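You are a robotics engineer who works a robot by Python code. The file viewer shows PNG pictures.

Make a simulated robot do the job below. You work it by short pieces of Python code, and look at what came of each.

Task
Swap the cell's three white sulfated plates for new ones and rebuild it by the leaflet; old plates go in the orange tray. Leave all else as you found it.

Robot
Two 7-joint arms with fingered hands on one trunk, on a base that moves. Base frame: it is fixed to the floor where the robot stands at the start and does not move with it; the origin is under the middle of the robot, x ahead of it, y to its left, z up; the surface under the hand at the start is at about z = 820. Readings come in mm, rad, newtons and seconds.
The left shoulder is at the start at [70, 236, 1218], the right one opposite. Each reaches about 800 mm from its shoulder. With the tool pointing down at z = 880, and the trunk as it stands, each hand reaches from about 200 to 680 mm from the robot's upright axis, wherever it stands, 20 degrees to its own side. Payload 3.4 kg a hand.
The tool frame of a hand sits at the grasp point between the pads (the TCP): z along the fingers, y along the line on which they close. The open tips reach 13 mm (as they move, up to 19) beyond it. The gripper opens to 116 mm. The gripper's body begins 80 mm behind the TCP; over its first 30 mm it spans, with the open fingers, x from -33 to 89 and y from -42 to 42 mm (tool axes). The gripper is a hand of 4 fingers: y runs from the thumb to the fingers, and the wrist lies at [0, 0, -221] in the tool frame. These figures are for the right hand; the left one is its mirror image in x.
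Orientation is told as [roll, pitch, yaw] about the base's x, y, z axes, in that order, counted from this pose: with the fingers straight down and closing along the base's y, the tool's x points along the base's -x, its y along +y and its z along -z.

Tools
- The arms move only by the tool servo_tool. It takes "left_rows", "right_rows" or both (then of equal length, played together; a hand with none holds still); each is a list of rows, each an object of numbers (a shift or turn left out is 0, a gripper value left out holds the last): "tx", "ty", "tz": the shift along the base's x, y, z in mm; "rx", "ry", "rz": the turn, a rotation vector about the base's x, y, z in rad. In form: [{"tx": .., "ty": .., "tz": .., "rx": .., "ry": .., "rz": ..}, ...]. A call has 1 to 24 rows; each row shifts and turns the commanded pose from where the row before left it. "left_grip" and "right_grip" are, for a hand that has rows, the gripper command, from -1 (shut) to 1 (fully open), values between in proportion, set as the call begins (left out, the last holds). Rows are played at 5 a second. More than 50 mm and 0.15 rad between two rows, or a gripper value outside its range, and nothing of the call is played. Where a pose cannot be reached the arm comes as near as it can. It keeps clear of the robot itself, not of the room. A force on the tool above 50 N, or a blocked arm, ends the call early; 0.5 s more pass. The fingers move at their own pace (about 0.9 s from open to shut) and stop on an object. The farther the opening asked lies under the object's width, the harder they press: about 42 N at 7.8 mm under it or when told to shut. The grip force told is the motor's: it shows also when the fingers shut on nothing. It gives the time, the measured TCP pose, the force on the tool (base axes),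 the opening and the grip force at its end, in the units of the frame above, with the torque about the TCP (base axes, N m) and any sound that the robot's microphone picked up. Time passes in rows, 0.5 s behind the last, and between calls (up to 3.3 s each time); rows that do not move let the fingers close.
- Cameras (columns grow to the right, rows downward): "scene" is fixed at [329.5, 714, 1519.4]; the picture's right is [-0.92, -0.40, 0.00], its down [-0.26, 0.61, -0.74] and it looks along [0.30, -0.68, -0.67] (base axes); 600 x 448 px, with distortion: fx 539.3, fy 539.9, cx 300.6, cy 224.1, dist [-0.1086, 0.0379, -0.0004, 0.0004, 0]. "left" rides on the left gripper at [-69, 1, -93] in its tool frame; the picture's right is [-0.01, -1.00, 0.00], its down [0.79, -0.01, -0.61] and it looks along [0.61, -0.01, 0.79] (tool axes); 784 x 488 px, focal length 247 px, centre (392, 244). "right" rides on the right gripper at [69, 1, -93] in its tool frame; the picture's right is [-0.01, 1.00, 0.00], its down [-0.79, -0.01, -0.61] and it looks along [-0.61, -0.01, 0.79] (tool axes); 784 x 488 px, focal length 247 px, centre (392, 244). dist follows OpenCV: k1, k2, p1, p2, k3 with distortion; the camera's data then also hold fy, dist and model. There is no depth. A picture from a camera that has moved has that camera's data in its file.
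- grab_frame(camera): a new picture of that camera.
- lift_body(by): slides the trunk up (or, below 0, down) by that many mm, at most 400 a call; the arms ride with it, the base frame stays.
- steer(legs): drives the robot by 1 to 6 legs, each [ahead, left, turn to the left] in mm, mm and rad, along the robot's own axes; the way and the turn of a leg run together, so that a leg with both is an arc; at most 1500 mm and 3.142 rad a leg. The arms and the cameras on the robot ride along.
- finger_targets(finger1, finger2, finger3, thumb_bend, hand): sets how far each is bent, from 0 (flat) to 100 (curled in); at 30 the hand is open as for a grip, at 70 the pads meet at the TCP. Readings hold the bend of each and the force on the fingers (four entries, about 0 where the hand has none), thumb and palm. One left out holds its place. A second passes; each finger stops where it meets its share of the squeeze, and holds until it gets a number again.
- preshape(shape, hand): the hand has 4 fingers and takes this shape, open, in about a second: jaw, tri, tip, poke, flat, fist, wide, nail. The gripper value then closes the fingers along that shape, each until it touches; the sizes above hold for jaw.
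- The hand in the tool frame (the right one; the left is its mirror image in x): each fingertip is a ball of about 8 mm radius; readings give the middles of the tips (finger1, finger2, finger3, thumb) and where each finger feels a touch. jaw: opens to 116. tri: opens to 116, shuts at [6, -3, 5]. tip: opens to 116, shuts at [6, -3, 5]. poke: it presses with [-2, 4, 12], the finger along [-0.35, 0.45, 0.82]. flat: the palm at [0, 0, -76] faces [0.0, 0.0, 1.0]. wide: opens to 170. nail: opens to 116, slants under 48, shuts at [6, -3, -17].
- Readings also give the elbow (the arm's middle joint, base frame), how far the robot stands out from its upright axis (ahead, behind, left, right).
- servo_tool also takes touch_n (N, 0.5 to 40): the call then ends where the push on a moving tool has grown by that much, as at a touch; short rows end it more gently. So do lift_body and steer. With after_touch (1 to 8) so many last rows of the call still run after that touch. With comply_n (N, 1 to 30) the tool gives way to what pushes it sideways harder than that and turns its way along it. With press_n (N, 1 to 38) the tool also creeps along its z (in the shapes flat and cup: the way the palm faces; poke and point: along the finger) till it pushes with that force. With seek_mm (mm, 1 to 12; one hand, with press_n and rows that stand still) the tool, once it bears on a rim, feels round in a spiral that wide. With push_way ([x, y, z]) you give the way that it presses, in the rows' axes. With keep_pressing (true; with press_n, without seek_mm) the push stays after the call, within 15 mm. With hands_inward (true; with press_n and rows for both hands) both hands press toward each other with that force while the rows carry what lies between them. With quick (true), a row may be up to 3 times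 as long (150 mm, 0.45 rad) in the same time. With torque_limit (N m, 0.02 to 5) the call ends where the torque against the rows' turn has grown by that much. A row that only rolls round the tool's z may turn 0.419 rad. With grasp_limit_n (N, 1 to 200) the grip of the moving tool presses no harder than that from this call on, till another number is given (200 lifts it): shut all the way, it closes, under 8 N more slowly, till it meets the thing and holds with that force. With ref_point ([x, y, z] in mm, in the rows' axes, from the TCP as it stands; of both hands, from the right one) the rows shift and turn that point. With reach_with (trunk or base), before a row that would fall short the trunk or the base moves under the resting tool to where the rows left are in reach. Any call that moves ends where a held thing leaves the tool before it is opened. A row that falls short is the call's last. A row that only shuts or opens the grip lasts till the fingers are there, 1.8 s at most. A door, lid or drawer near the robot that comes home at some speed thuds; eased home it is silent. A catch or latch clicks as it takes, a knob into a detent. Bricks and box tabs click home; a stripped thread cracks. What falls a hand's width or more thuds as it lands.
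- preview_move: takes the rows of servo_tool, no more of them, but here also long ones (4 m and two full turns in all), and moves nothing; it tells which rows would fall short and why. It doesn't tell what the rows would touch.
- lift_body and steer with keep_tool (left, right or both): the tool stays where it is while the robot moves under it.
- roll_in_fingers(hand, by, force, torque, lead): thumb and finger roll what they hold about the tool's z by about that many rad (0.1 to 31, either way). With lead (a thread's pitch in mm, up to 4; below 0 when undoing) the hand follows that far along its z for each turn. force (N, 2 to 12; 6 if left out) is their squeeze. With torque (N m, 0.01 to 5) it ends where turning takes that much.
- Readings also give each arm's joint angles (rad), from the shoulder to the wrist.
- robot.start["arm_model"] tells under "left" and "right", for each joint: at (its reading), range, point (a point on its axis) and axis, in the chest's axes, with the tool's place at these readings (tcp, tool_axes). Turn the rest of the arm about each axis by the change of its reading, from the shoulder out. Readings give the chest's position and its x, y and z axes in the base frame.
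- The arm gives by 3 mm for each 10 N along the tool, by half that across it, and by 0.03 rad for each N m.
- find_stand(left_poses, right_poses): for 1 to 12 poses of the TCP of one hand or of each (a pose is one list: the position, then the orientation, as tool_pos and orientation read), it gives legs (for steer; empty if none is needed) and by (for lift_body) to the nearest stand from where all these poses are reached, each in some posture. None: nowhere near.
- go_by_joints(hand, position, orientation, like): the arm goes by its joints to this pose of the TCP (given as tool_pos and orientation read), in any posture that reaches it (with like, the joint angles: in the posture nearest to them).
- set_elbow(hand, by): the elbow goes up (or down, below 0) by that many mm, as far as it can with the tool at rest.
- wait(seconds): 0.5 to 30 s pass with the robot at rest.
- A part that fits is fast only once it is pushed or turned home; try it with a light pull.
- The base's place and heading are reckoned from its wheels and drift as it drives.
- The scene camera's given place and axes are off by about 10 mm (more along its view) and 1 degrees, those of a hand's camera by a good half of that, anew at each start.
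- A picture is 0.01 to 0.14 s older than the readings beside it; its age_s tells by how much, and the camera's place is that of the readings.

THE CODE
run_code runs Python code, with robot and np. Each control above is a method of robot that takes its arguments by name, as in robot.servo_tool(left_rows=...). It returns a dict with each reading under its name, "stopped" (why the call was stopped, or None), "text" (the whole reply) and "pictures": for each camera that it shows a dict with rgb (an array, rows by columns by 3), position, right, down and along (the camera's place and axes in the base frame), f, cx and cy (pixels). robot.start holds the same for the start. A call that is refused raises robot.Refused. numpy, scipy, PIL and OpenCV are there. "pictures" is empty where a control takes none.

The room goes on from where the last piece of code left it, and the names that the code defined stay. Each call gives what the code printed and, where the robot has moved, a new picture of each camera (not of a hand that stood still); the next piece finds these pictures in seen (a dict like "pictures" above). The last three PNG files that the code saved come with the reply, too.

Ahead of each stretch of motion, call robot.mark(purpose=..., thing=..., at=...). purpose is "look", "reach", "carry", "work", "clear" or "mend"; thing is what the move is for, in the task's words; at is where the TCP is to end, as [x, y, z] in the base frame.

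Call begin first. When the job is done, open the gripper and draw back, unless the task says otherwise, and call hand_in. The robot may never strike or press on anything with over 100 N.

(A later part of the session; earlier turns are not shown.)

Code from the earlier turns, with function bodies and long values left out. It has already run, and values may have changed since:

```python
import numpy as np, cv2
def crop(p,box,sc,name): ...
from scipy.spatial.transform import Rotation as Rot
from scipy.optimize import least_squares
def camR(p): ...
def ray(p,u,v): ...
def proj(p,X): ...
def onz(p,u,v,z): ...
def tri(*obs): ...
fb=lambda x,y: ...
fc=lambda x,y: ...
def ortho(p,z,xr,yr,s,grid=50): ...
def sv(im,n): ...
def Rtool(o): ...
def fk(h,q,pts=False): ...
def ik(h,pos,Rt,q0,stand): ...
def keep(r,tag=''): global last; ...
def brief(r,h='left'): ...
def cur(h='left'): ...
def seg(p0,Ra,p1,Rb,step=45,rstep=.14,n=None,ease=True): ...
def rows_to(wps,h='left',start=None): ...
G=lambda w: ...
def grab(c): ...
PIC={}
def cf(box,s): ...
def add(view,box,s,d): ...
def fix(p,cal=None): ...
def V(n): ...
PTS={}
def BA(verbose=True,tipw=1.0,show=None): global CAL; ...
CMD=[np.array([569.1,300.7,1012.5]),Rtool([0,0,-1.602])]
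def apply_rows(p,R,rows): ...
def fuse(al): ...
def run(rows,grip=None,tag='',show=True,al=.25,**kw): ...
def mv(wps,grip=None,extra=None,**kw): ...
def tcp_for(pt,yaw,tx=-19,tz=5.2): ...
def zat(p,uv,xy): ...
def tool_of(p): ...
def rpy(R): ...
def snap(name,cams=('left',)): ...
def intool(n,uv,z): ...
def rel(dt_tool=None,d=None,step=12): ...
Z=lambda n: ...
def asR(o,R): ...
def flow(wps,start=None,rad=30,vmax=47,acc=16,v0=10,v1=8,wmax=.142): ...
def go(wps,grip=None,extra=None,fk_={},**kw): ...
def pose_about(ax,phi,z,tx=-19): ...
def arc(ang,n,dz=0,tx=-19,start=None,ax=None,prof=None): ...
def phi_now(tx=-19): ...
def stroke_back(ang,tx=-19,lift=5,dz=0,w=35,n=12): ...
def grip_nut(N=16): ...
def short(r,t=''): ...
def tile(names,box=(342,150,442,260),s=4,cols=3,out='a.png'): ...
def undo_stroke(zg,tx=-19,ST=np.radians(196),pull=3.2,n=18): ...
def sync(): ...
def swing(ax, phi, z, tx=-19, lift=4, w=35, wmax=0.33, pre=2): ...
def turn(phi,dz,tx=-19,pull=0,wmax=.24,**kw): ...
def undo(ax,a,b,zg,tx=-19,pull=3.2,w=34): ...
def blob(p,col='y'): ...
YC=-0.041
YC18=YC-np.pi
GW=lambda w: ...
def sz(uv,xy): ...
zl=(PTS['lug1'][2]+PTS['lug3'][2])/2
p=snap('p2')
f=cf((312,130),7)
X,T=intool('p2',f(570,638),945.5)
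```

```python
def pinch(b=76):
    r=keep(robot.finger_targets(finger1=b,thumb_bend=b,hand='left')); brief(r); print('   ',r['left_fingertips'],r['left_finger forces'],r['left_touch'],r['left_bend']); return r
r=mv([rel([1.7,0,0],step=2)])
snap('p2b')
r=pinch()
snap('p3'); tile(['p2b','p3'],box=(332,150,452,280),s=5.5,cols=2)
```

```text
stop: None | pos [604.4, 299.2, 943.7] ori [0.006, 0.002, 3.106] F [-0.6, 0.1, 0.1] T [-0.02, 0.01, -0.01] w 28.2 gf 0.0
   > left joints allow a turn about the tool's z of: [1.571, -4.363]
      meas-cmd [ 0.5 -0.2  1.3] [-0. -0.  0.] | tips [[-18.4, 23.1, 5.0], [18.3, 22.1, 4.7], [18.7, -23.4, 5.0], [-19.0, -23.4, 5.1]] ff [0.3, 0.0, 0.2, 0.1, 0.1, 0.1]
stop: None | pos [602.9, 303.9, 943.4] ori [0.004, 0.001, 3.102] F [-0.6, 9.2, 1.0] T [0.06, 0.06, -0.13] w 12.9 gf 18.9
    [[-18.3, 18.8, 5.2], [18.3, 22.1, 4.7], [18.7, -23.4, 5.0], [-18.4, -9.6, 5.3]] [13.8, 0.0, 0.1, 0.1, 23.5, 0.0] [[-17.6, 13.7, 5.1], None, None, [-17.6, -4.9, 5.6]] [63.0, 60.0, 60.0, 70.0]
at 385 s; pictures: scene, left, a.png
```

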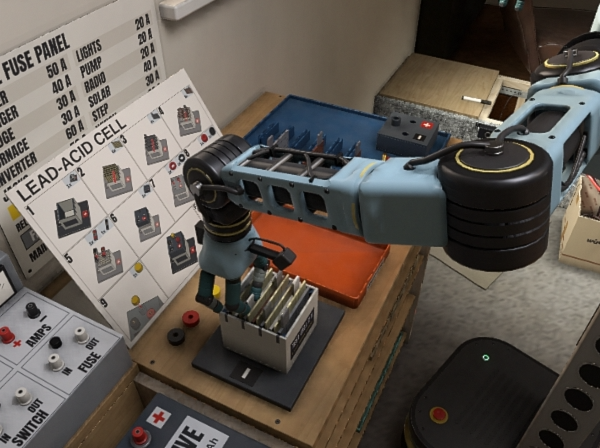

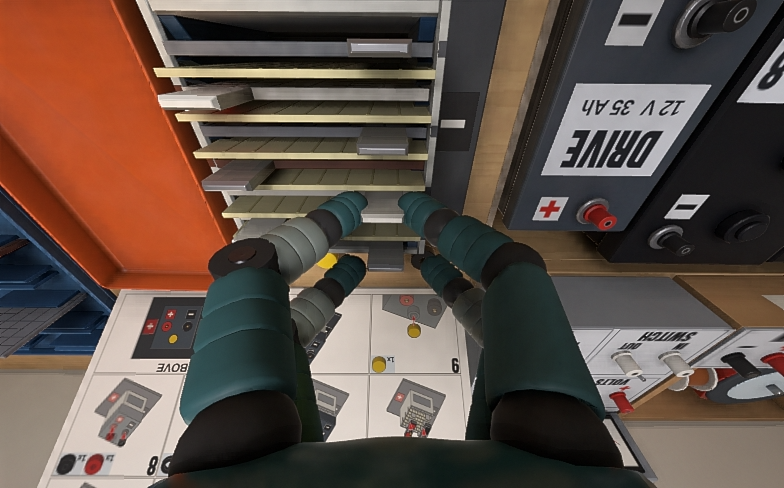

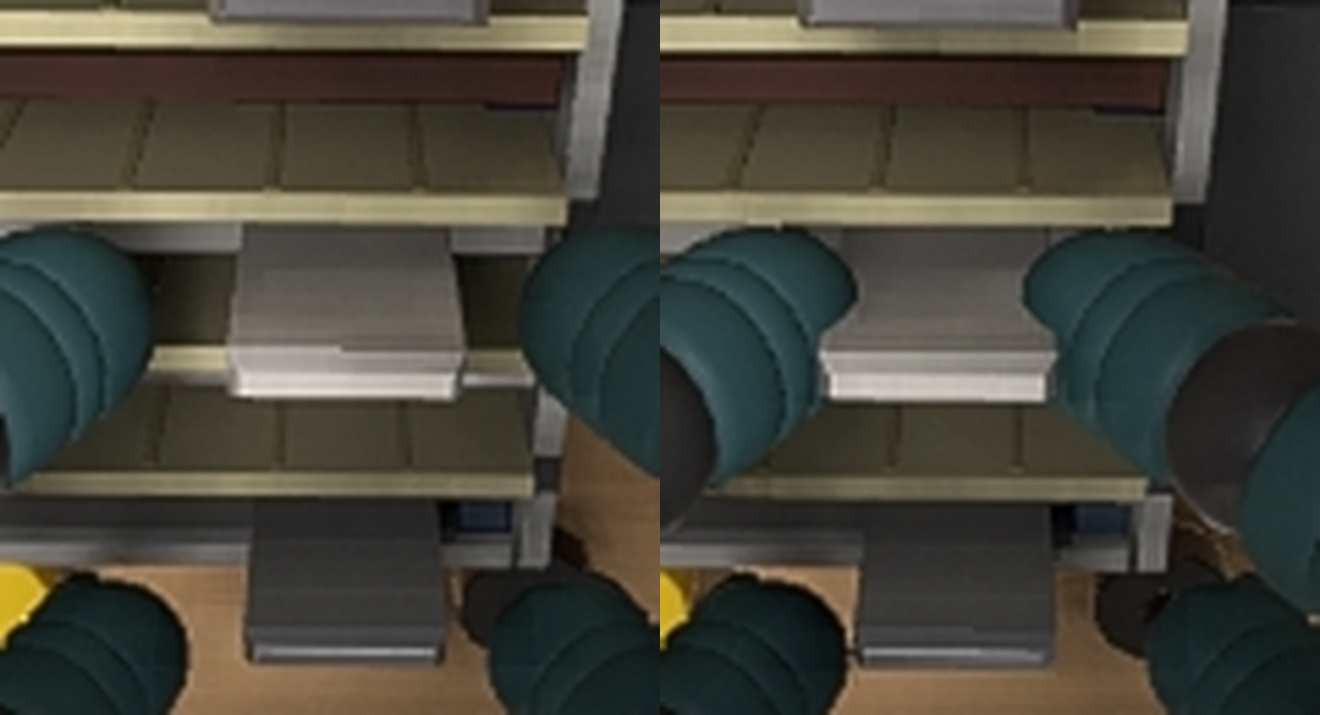

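```python
r=run(Z(5),grip=GW(11),grasp_limit_n=32,al=0); print(r['left_touch'])
snap('p4')
if min(r['left_finger forces'][0],r['left_finger forces'][4])>12 and max(r['left_finger forces'][1:3])<3:
    fuse(.6)
    P5G=(CMD[0].copy(),CMD[1].copy())
    robot.mark(purpose='carry',thing='white negative plate (to the orange tray)',at=[690,100,840])
    r=mv([rel(d=[0,0,9],step=3),rel(d=[0,0,30],step=7)],touch_n=12); print(r['left_touch'])
    snap('p5',('left','scene'))
    tile(['p4','p5'],box=(232,100,472,290),s=3,cols=2)
```

```text
stop: None | pos [604.6, 299.4, 942.0] ori [0.008, 0.001, 3.105] F [0.0, -0.2, 0.2] T [-0.04, -0.04, 0.0] w 12.7 gf 3.5
   > left joints allow a turn about the tool's z of: [1.571, -4.363]
      meas-cmd [ 0.5  0.  -0.7] [-0.01  0.    0.  ] | tips [[-18.1, 14.2, 5.2], [18.1, 5.9, 1.8], [19.1, -6.2, 2.5], [-19.7, -14.6, 4.1]] ff [11.7, 0.0, 0.1, 0.1, 10.7, 0.1]
[[-18.5, 9.5, 5.2], None, None, [-19.1, -10.3, 3.9]]
at 386 s; pictures: scene, left
```

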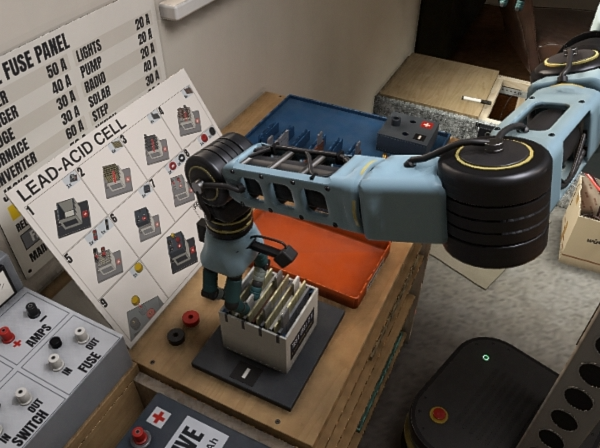

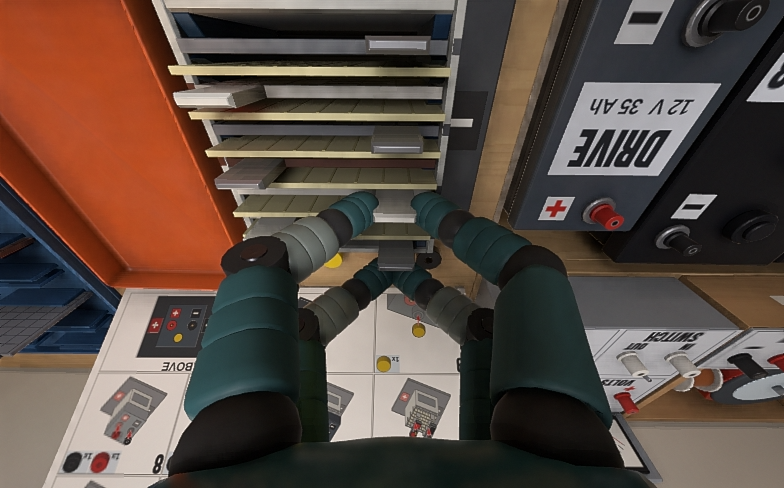

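```python
r=run(Z(4),grip=-1,grasp_limit_n=30,al=0); print(r['left_touch'])
snap('p4')
if min(r['left_finger forces'][0],r['left_finger forces'][4])>12 and max(r['left_finger forces'][1:3])<3:
    fuse(.4)
    P5G=(CMD[0].copy(),CMD[1].copy())
    robot.mark(purpose='carry',thing='white negative plate (to the orange tray)',at=[690,100,840])
    r=mv([rel(d=[0,0,9],step=3),rel(d=[0,0,30],step=7)],touch_n=12); print(r['left_touch'])
    snap('p5',('left','scene'))
    tile(['p4','p5'],box=(232,100,472,290),s=3,cols=2)
```

```text
stop: None | pos [604.6, 299.5, 942.1] ori [0.008, 0.001, 3.105] F [-0.6, -0.7, 0.4] T [-0.05, 0.0, 0.01] w 12.2 gf 13.7
   > left joints allow a turn about the tool's z of: [1.571, -4.363]
      meas-cmd [ 0.5  0.1 -0.6] [-0.01  0.    0.  ] | tips [[-18.1, 14.2, 5.2], [18.1, 5.9, 1.8], [19.1, -5.4, 2.4], [-19.7, -14.6, 4.1]] ff [14.6, 0.0, 0.0, 0.0, 13.6, 0.0]
[[-18.2, 9.0, 4.8], None, None, [-19.3, -9.1, 4.1]]
stop: None | pos [602.8, 297.8, 971.1] ori [0.008, 0.003, 3.105] F [-0.8, -1.1, -2.4] T [-0.04, -0.02, 0.0] w 11.6 gf 29.8
   > left joints allow a turn about the tool's z of: [1.571, -4.363]
      meas-cmd [-1.5 -1.6 -1.4] [-0. -0.  0.] | tips [[-18.9, 13.6, 5.4], [18.4, 5.1, 1.8], [19.2, -4.0, 2.1], [-18.8, -13.7, 4.1]] ff [27.9, 0.1, 0.0, 0.0, 27.1, 0.0]
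[[-19.5, 8.7, 5.1], None, None, [-19.1, -8.1, 3.7]]
at 389 s; pictures: scene, left, a.png
```

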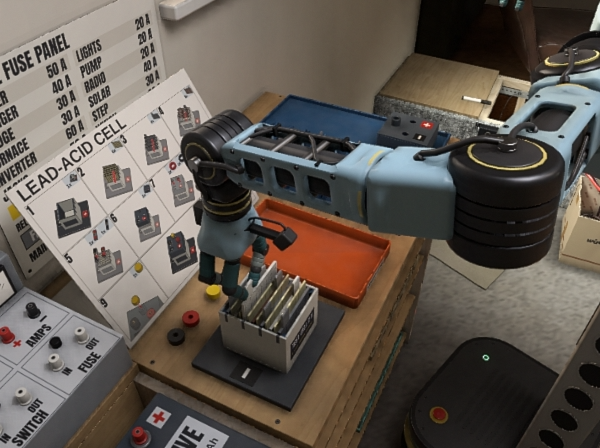

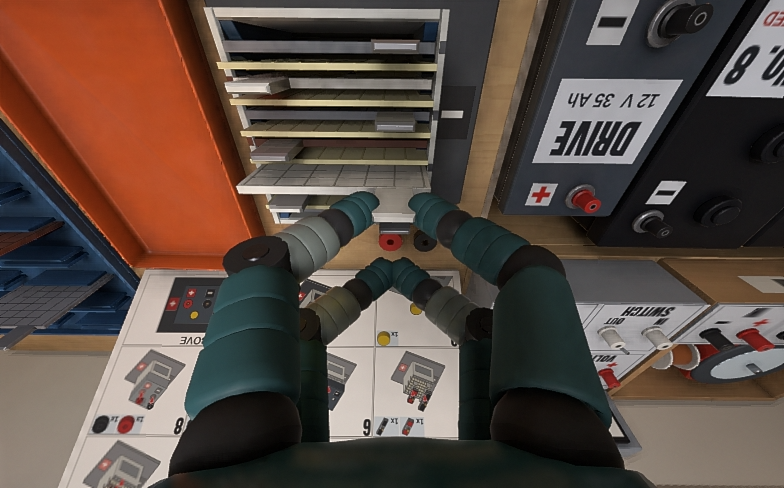

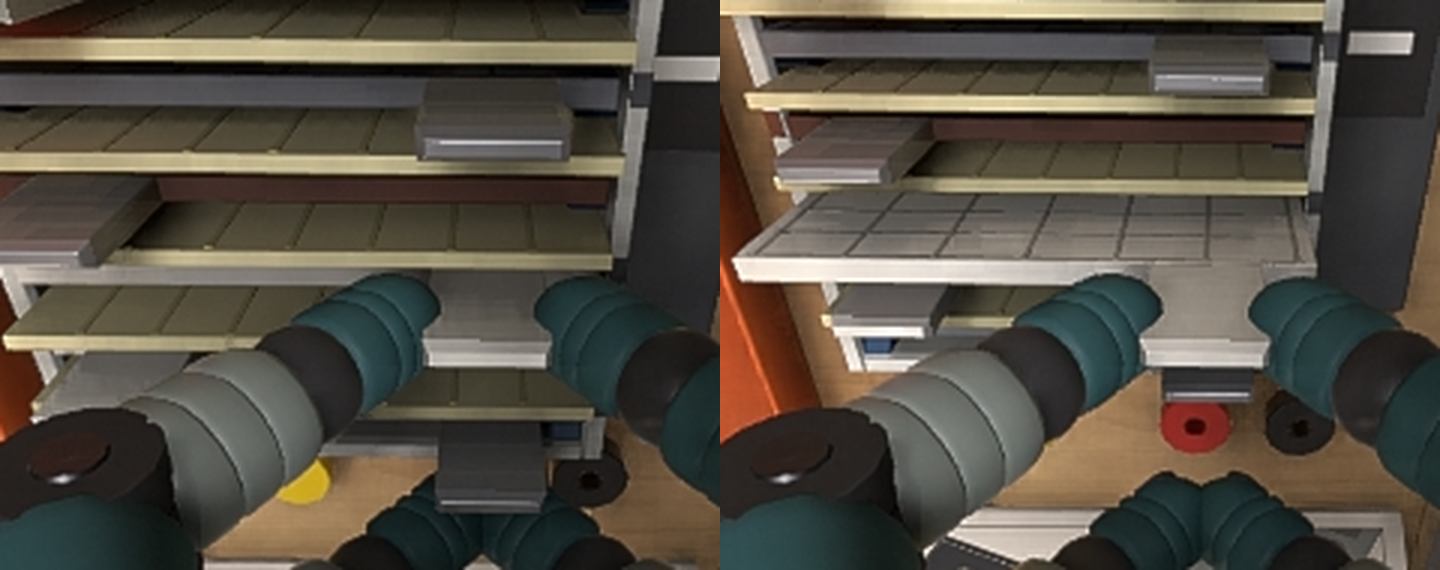

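```python
r=mv([([CMD[0][0],CMD[0][1],1040],None,14),([CMD[0][0],CMD[0][1],1066],None,13)]); print(r['left_touch'])
p=snap('p6',('left','scene')); crop(p,(222,20,482,260),5,'a.png'); crop(PIC['p6_scene'],(180,190,340,380),6,'b.png')
```

```text
stop: None | pos [603.8, 299.6, 1067.0] ori [0.006, 0.004, 3.106] F [-0.2, 0.0, -2.4] T [0.08, -0.01, -0.01] w 11.9 gf 30.7
   > left joints allow a turn about the tool's z of: [1.571, -4.363]
      meas-cmd [-0.1  0.6  1. ] [-0. -0.  0.] | tips [[-18.8, 13.6, 4.5], [18.4, 5.1, 1.8], [19.2, -4.0, 2.1], [-19.0, -13.3, 2.7]] ff [29.6, 0.0, 0.0, 0.0, 29.4, 0.1]
[[-18.9, 9.3, 5.0], None, None, [-18.6, -8.6, 3.9]]
at 391 s; pictures: scene, left, a.png, b.png
```

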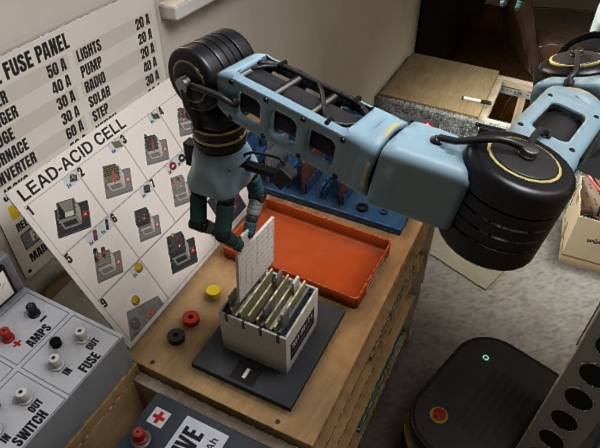

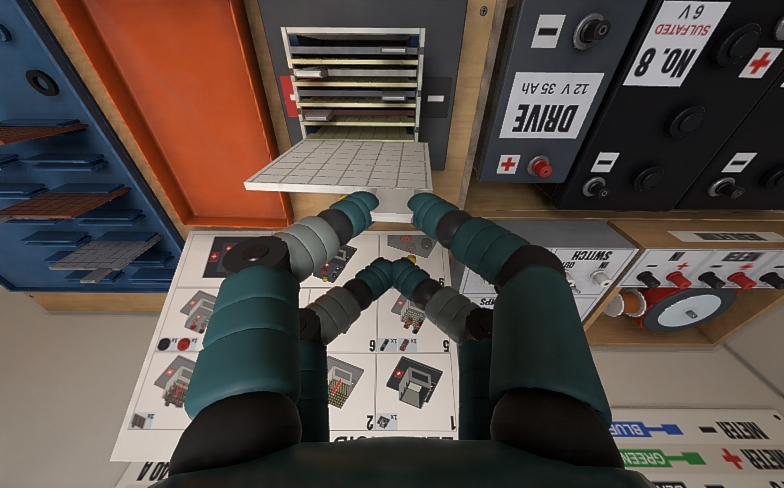

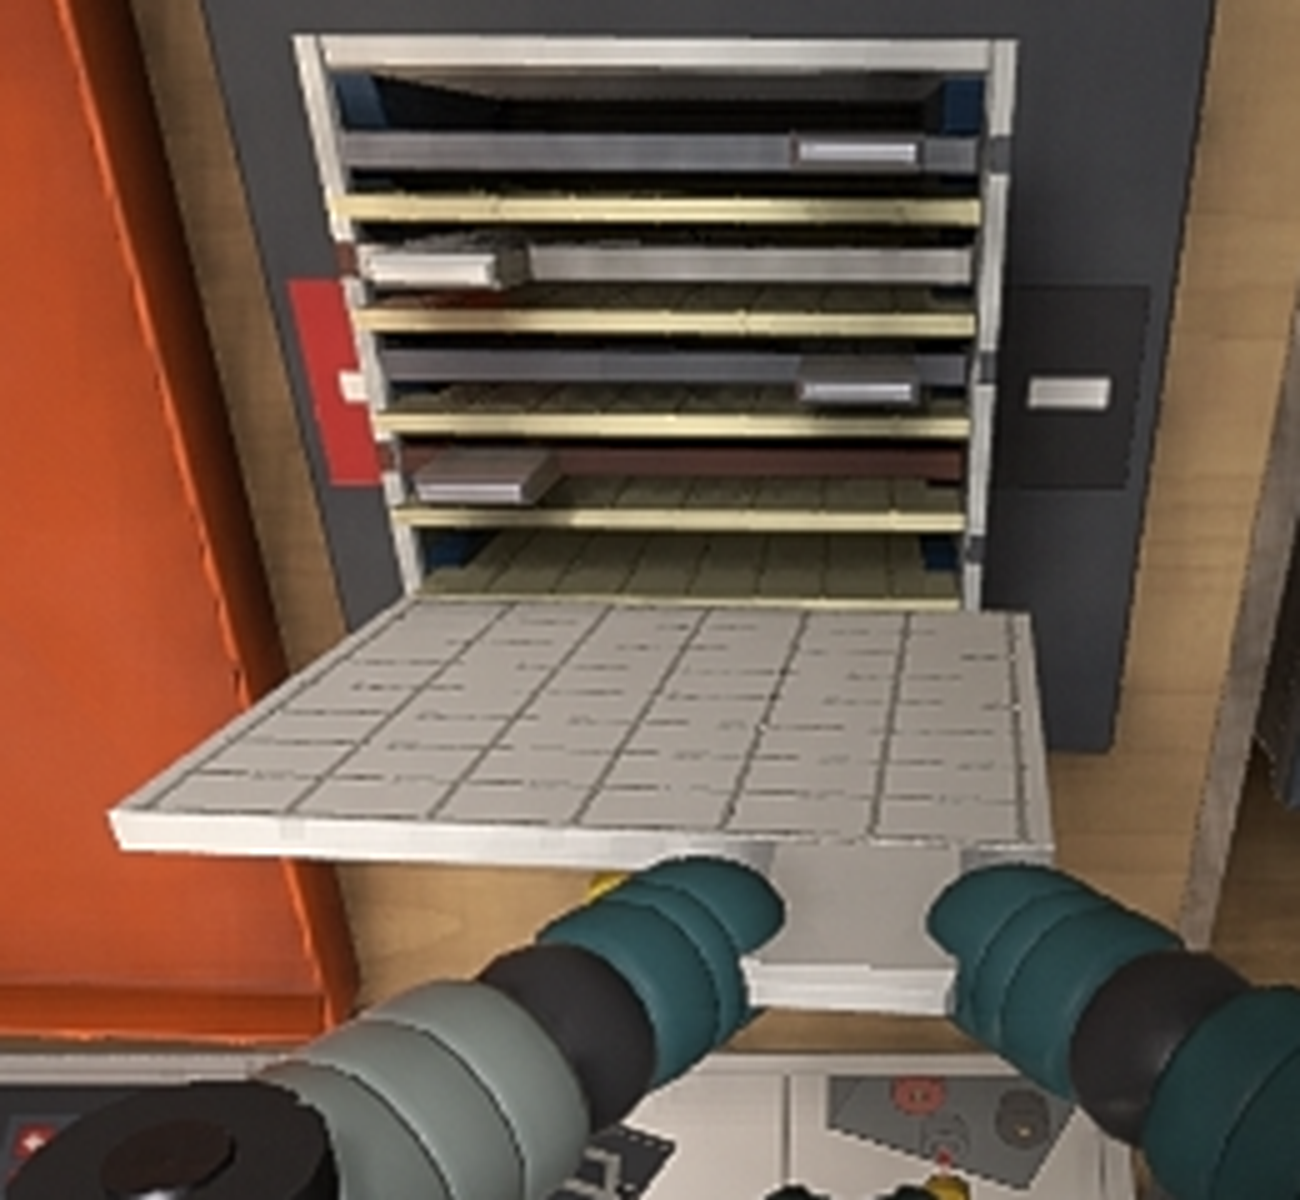

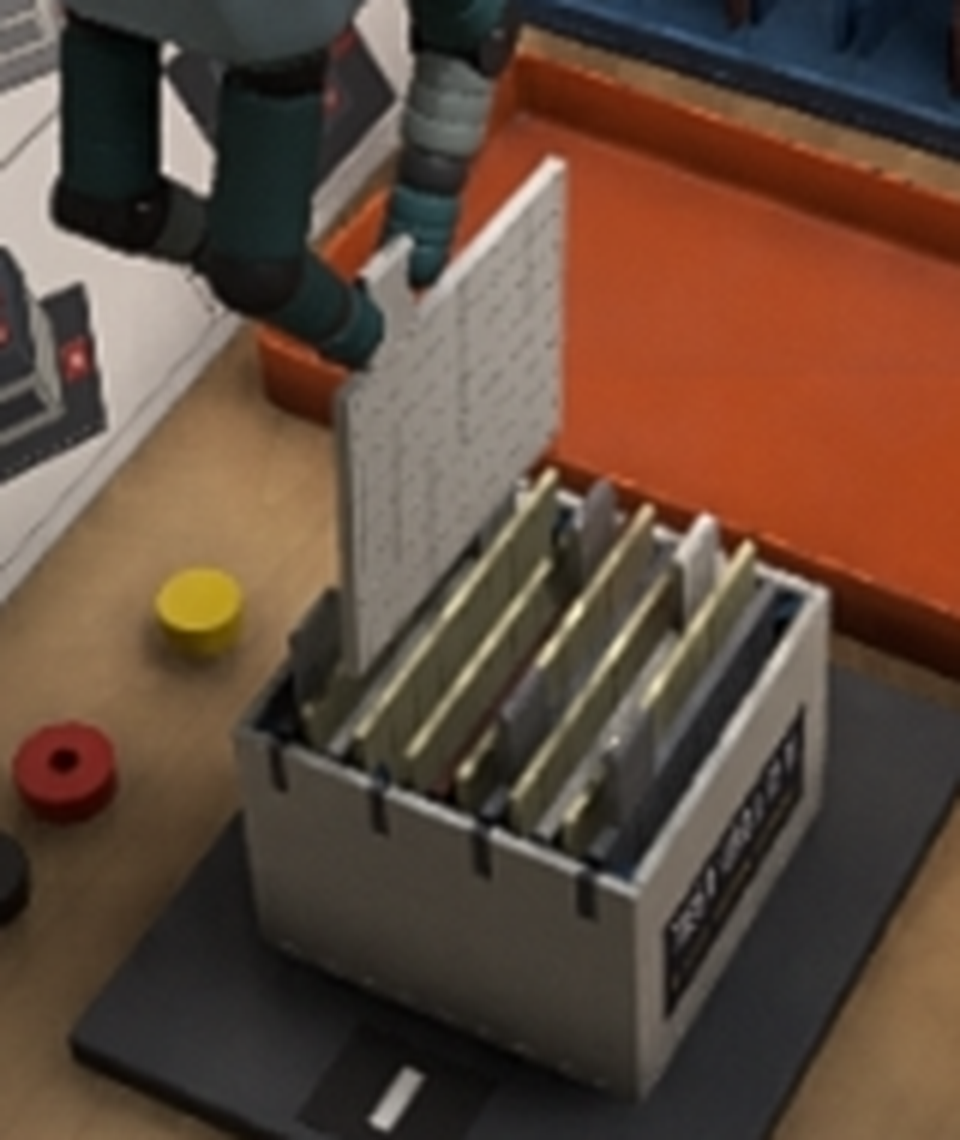

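```python
# plate frame: origin at the middle of the body's top edge, axes like the cell's (x across, y to the left, z up)
PW,PT,PH=96.,4.4,84.
def pmodel(sg,H=None):
    H=PH if H is None else H
    return {'tr':[-PT/2,-PW/2,0],'tl':[-PT/2,PW/2,0],'br':[-PT/2,-PW/2,-H],'bl':[-PT/2,PW/2,-H],'ur':[-PT/2,sg*30-9.15,23],'ul':[-PT/2,sg*30+9.15,23],'top':[0,sg*30,26],'tr2':[PT/2,-PW/2,0],'tl2':[PT/2,PW/2,0]}
def pfit(n,obs,f,sg,freeH=False,pinchprior=True):
    p=V(n); c=p['tp']+p['tR']@np.array([-19,0,4.])
    def pose(x): return x[:3],Rot.from_euler('z',YC).as_matrix()@Rot.from_rotvec(x[3:6]).as_matrix()
    def res(x):
        t,R=pose(x); M=pmodel(sg,x[6] if freeH else None)
        e=[(proj(p,t+R@np.array(M[k]))[0]-f(*v))/.4 for k,v in obs.items()]
        e.append([(x[6]-PH)/(50 if freeH else 1)])
        if pinchprior:
            q=R.T@(c-t); e.append([q[0]/1.5,(q[1]-sg*30)/1.5,(q[2]-18.5)/3])
        return np.concatenate(e)
    R0_=p['tR']@Rtool([0,0,YC18]).T
    r=least_squares(res,np.r_[c-R0_@[0,sg*30,18.5],Rot.from_matrix(R0_).as_rotvec(),PH]); t,R=pose(r.x); H=r.x[6]
    print(' top mid',t.round(1),'rot deg (roll about x, pitch about y, yaw)',np.degrees(r.x[3:6]).round(2),'H',round(H,1),'res',np.abs(r.fun).max().round(1))
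    print(' bottom mid',(t+R@[0,0,-H]).round(1),'pinch in plate',(R.T@(c-t)).round(1))
    return p['tR'].T@(t-p['tp']),p['tR'].T@R
f=cf((222,20),5)
o=pfit('p6',{'tr':(109,809),'tl':(1053,848),'br':(407,597),'bl':(1030,613),'ur':(741,961),'ul':(957,970),'tr2':(120,849)},f,1,freeH=True)
sv(ortho(V('s8'),845,(440,780),(-60,200),3),'a.png'); sv(ortho(V('drive'),845,(440,780),(-60,200),3),'b.png')
```

```text
top mid [ 583.5  273.2 1043.2] rot deg (roll about x, pitch about y, yaw) [ 4.81 -0.17  0.04] H 81.8 res 2.1
 bottom mid [584.  280.  961.6] pinch in plate [-0.2 30.4 16.8]
at 391 s; pictures: a.png, b.png
```

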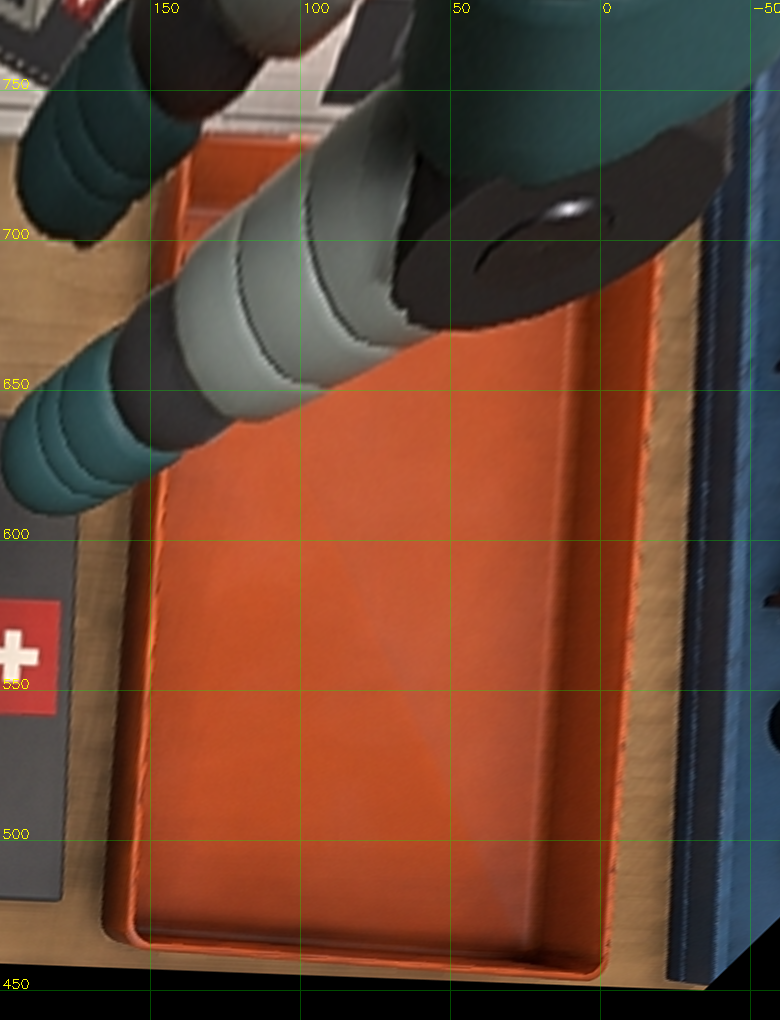

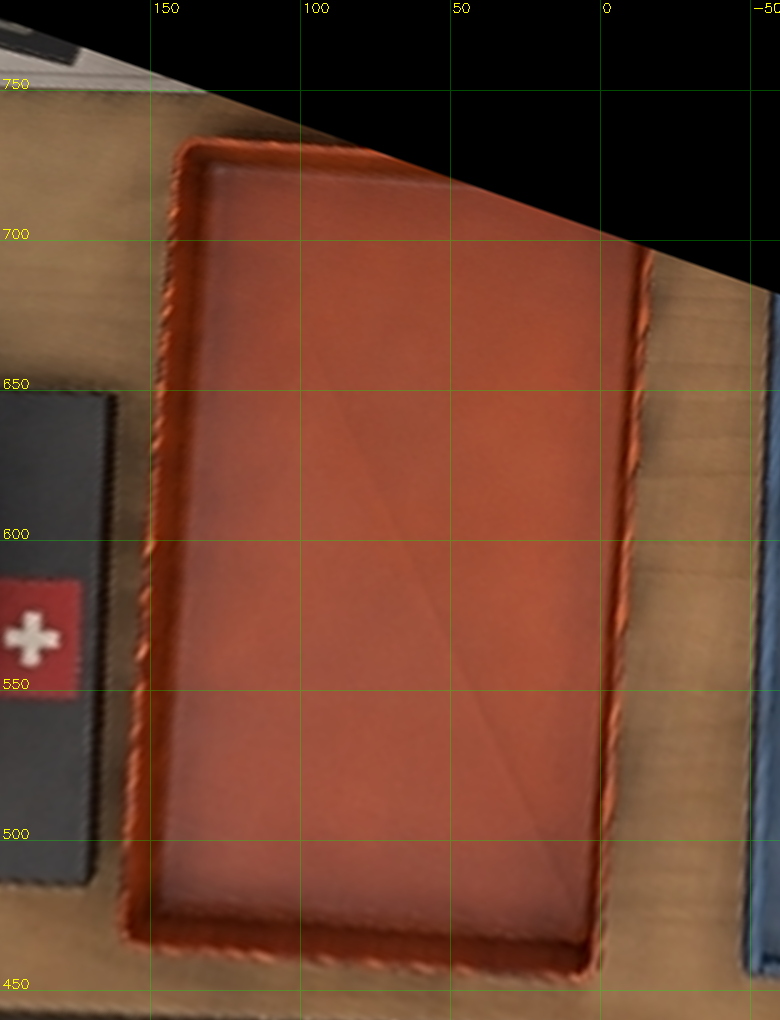

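```python
PH=82.
YT=-0.066
def tiltR(deg,yaw=YT): return Rot.from_euler('z',yaw).as_matrix()@Rot.from_euler('y',-np.radians(deg)).as_matrix()@Rtool([0,0,-np.pi])
def at_pinch(pt,R): return np.array(pt,float)-R@np.array([-19,0,4.])
def tray_pt(x,off): return np.array([x,79+(x-462)*YT+off])
RT=tiltR(30); print(RT[:,2])
a=np.r_[tray_pt(660,30),935]
r=go([(at_pinch([610,150,1062],tiltR(10)),tiltR(10)),(at_pinch(a+[-5,0,60],RT),RT),(at_pinch(a,RT),RT)],fk_=dict(vmax=34,acc=8,v1=5,v0=6))
print(r['left_touch'],r['left_elbow'])
p=snap('p7',('left','scene')); crop(PIC['p7_scene'],(200,120,420,330),5,'b.png')
```

```text
[ 0.5  -0.03 -0.87]
stop: None | pos [675.2, 94.6, 949.1] ori [0.001, 0.522, 3.072] F [0.4, 0.1, -2.2] T [0.04, -0.02, -0.01] w 11.7 gf 29.7
   > left joints allow a turn about the tool's z of: [2.443, -3.491]
      meas-cmd [ 0.8 -0.4  1.1] [-0.  0. -0.] | tips [[-19.6, 12.4, 4.9], [18.4, 5.1, 1.8], [19.2, -4.0, 2.1], [-19.5, -13.2, 4.2]] ff [28.6, 0.1, 0.1, 0.0, 28.4, 0.1]
[[-18.3, 9.1, 4.3], None, None, [-19.0, -9.0, 3.9]] [361.4, 318.2, 1220.0]
at 394 s; pictures: scene, left, b.png
```

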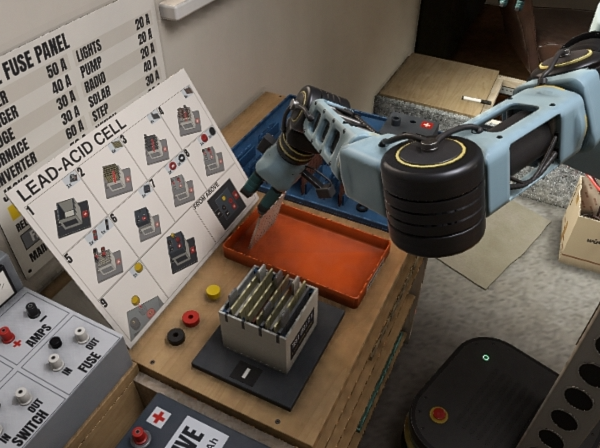

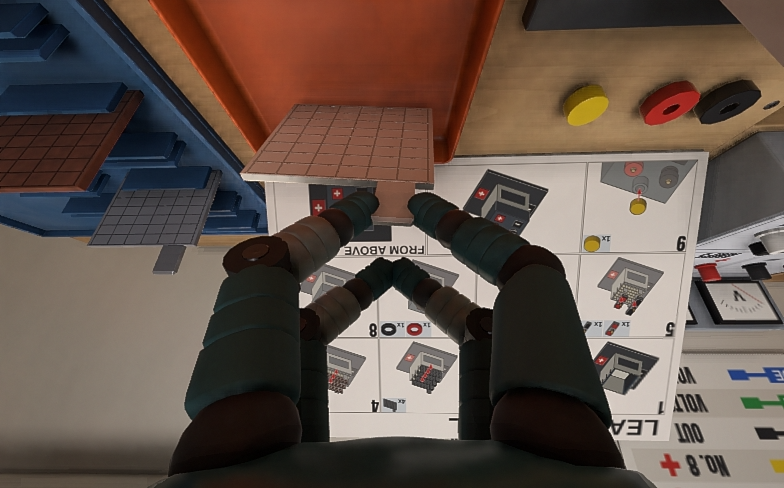

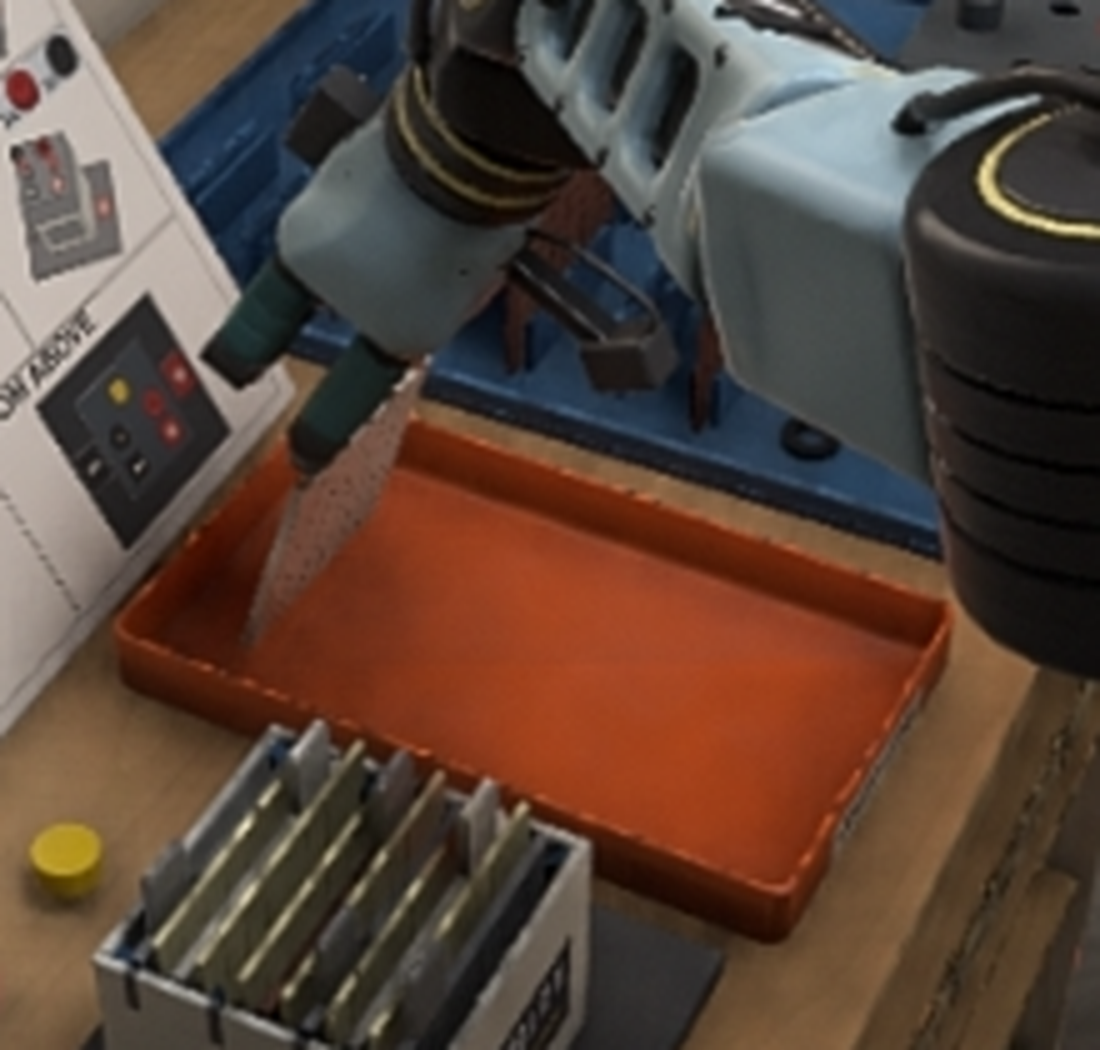

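```python
fi=lambda x,y:(x,y)
o=pfit('p7',{'tr':(241.5,172.5),'tl':(433.5,183),'br':(294,103.5),'bl':(432,108)},fi,1)
def pinch_now(): return CMD[0]+CMD[1]@np.array([-19,0,4.])
def lay_down(xb,zf=823.5,zend=836,L=99):
    # bottom edge to x = xb, then an arc about it
    c=pinch_now(); R=CMD[1]; u=Rot.from_euler('z',YT).apply([1.,0,0])
    return c,R,u
c=pinch_now(); print(c)
```

```text
top mid [664.5  67.9 915.9] rot deg (roll about x, pitch about y, yaw) [  4.67 -16.06  -0.87] H 82.0 res 2.1
 bottom mid [687.4  73.4 837.4] pinch in plate [-1.1 30.  18.5]
[660.19  95.85 935.29]
at 394 s; pictures: none, as the robot has not moved
```

```python
def lay_rows(xb,off,th0,zf=823.,th1=82.,L=99.,n=9):
    w=[]
    for th in np.radians(np.linspace(th0,th1,n+1)):
        x=xb-L*np.sin(th); w.append((at_pinch(np.r_[tray_pt(x,off),zf+1+L*np.cos(th)],RT),RT,16))
    w[0]=(w[0][0],RT,8); w[-1]=(w[-1][0],RT,6)
    return w
r=mv(lay_rows(707,29,17),grasp_limit_n=16,al=.3); print(r['left_touch'])
p=snap('p8',('left','scene')); crop(PIC['p8_scene'],(200,150,420,330),5,'b.png')
```

```text
stop: None | pos [623.9, 98.3, 851.4] ori [-0.005, 0.527, 3.078] F [-0.2, -0.1, -0.9] T [0.0, -0.02, 0.04] w 11.6 gf 16.0
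   > left joints allow a turn about the tool's z of: [2.793, -3.142]
      meas-cmd [0.5 1.  0.7] [ 0.   -0.    0.01] | tips [[-18.9, 13.6, 3.7], [18.9, 6.0, 1.7], [18.6, -4.8, 1.4], [-18.8, -15.0, 4.7]] ff [16.0, 0.1, 0.0, 0.1, 15.8, 0.0]
[[-19.1, 8.4, 4.1], None, None, [-18.8, -10.1, 4.8]]
at 398 s; pictures: scene, left, b.png
```

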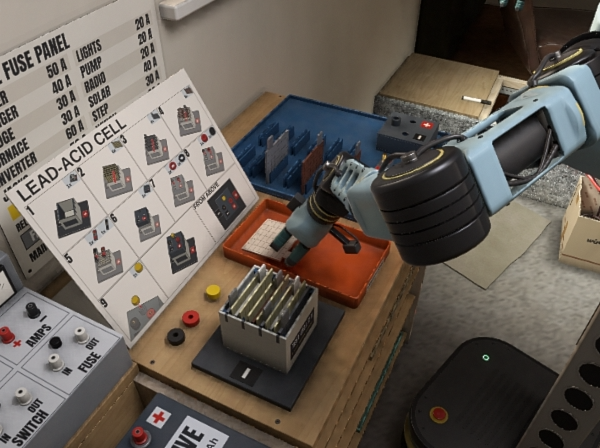

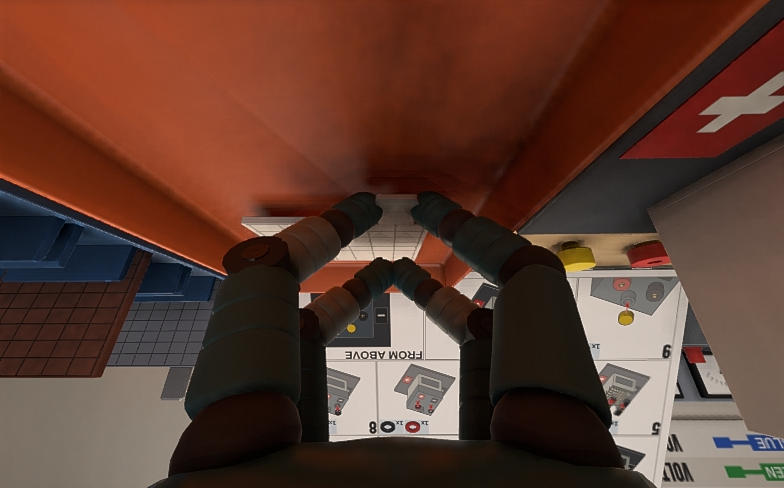

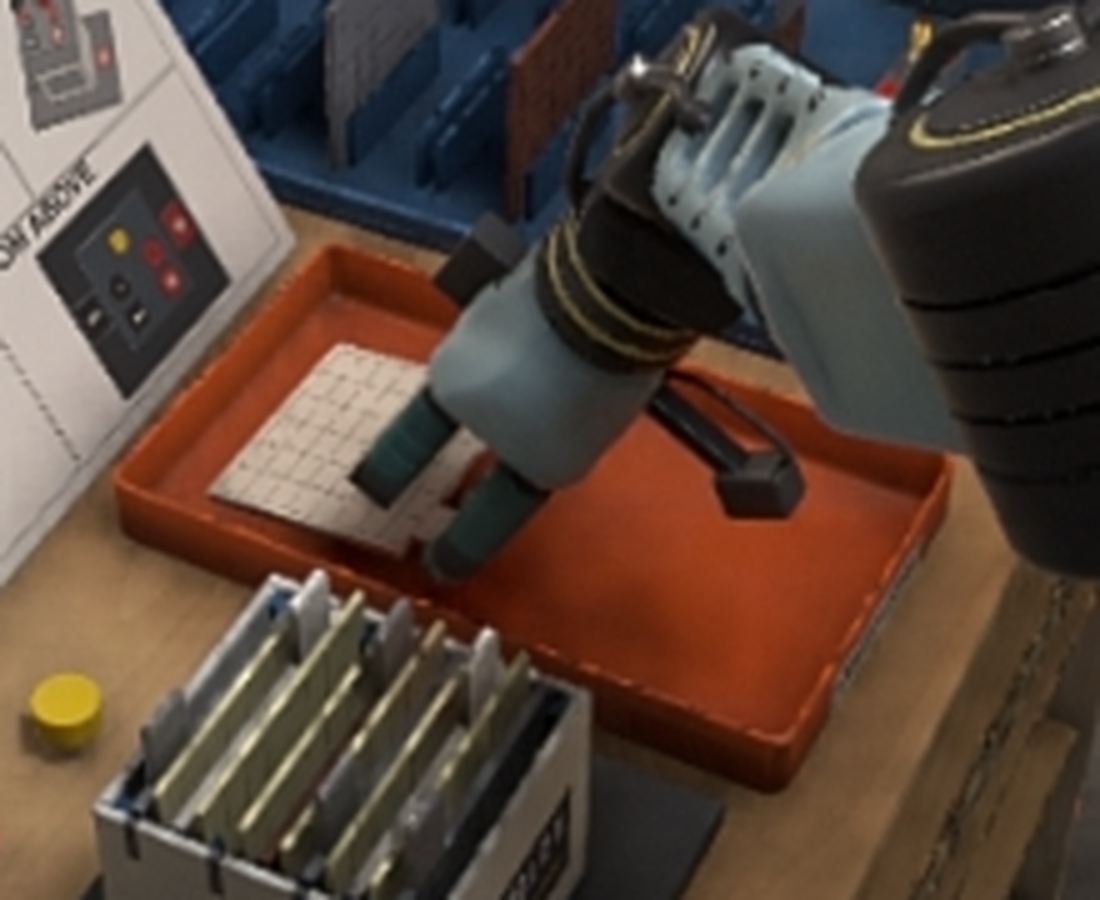

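```python
robot.mark(purpose='clear',thing='white negative plate',at=list(CMD[0]+[0,0,50]))
r=mv([rel(d=[0,0,-4],step=4)],show=False)
r=run(Z(3)+flow([(CMD[0]+[-8,0,55],None)],v1=22),grip=GW(30)); snap('p9',('left','scene'))
YN=-0.040; RN=Rtool([0,0,YN-np.pi])
t=at_pinch([753,-102,972],RN)
robot.mark(purpose='reach',thing='new grey plate (its lug)',at=list(t+[0,0,-43]))
r=go([([640,70,1000],tiltR(15)),(t+[0,0,35],RN),(t,RN)],fk_=dict(vmax=40,acc=10,v0=22,v1=6))
p=snap('g1',('left','scene')); crop(p,(232,40,472,280),5,'a.png'); crop(PIC['g1_scene'],(200,150,420,330),5,'b.png')
```

```text
stop: None | pos [613.7, 98.7, 902.2] ori [-0.006, 0.525, 3.075] F [-1.0, 1.2, 0.4] T [0.02, -0.02, -0.04] w 30.7 gf 0.1
   > left joints allow a turn about the tool's z of: [2.618, -3.316]
      meas-cmd [-1.5  1.   0. ] [0. 0. 0.] | tips [[-18.8, 23.2, 4.2], [19.4, 23.3, 5.0], [19.0, -22.9, 4.9], [-17.2, -23.5, 5.2]] ff [0.0, 0.1, 0.1, 0.1, 0.1, 0.0]
stop: None | pos [772.4, -101.0, 975.2] ori [0.002, -0.001, 3.098] F [0.0, -0.2, 0.0] T [-0.01, -0.01, 0.01] w 30.8 gf 0.0
   > left joints allow a turn about the tool's z of: [2.094, -4.014]
      meas-cmd [ 0.4  1.8 -0.8] [-0.  0. -0.] | tips [[-18.8, 23.2, 4.2], [19.4, 23.3, 5.0], [19.0, -22.9, 4.9], [-17.2, -23.5, 5.2]] ff [0.1, 0.1, 0.0, 0.1, 0.0, 0.0]
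at 404 s; pictures: scene, left, a.png, b.png
```

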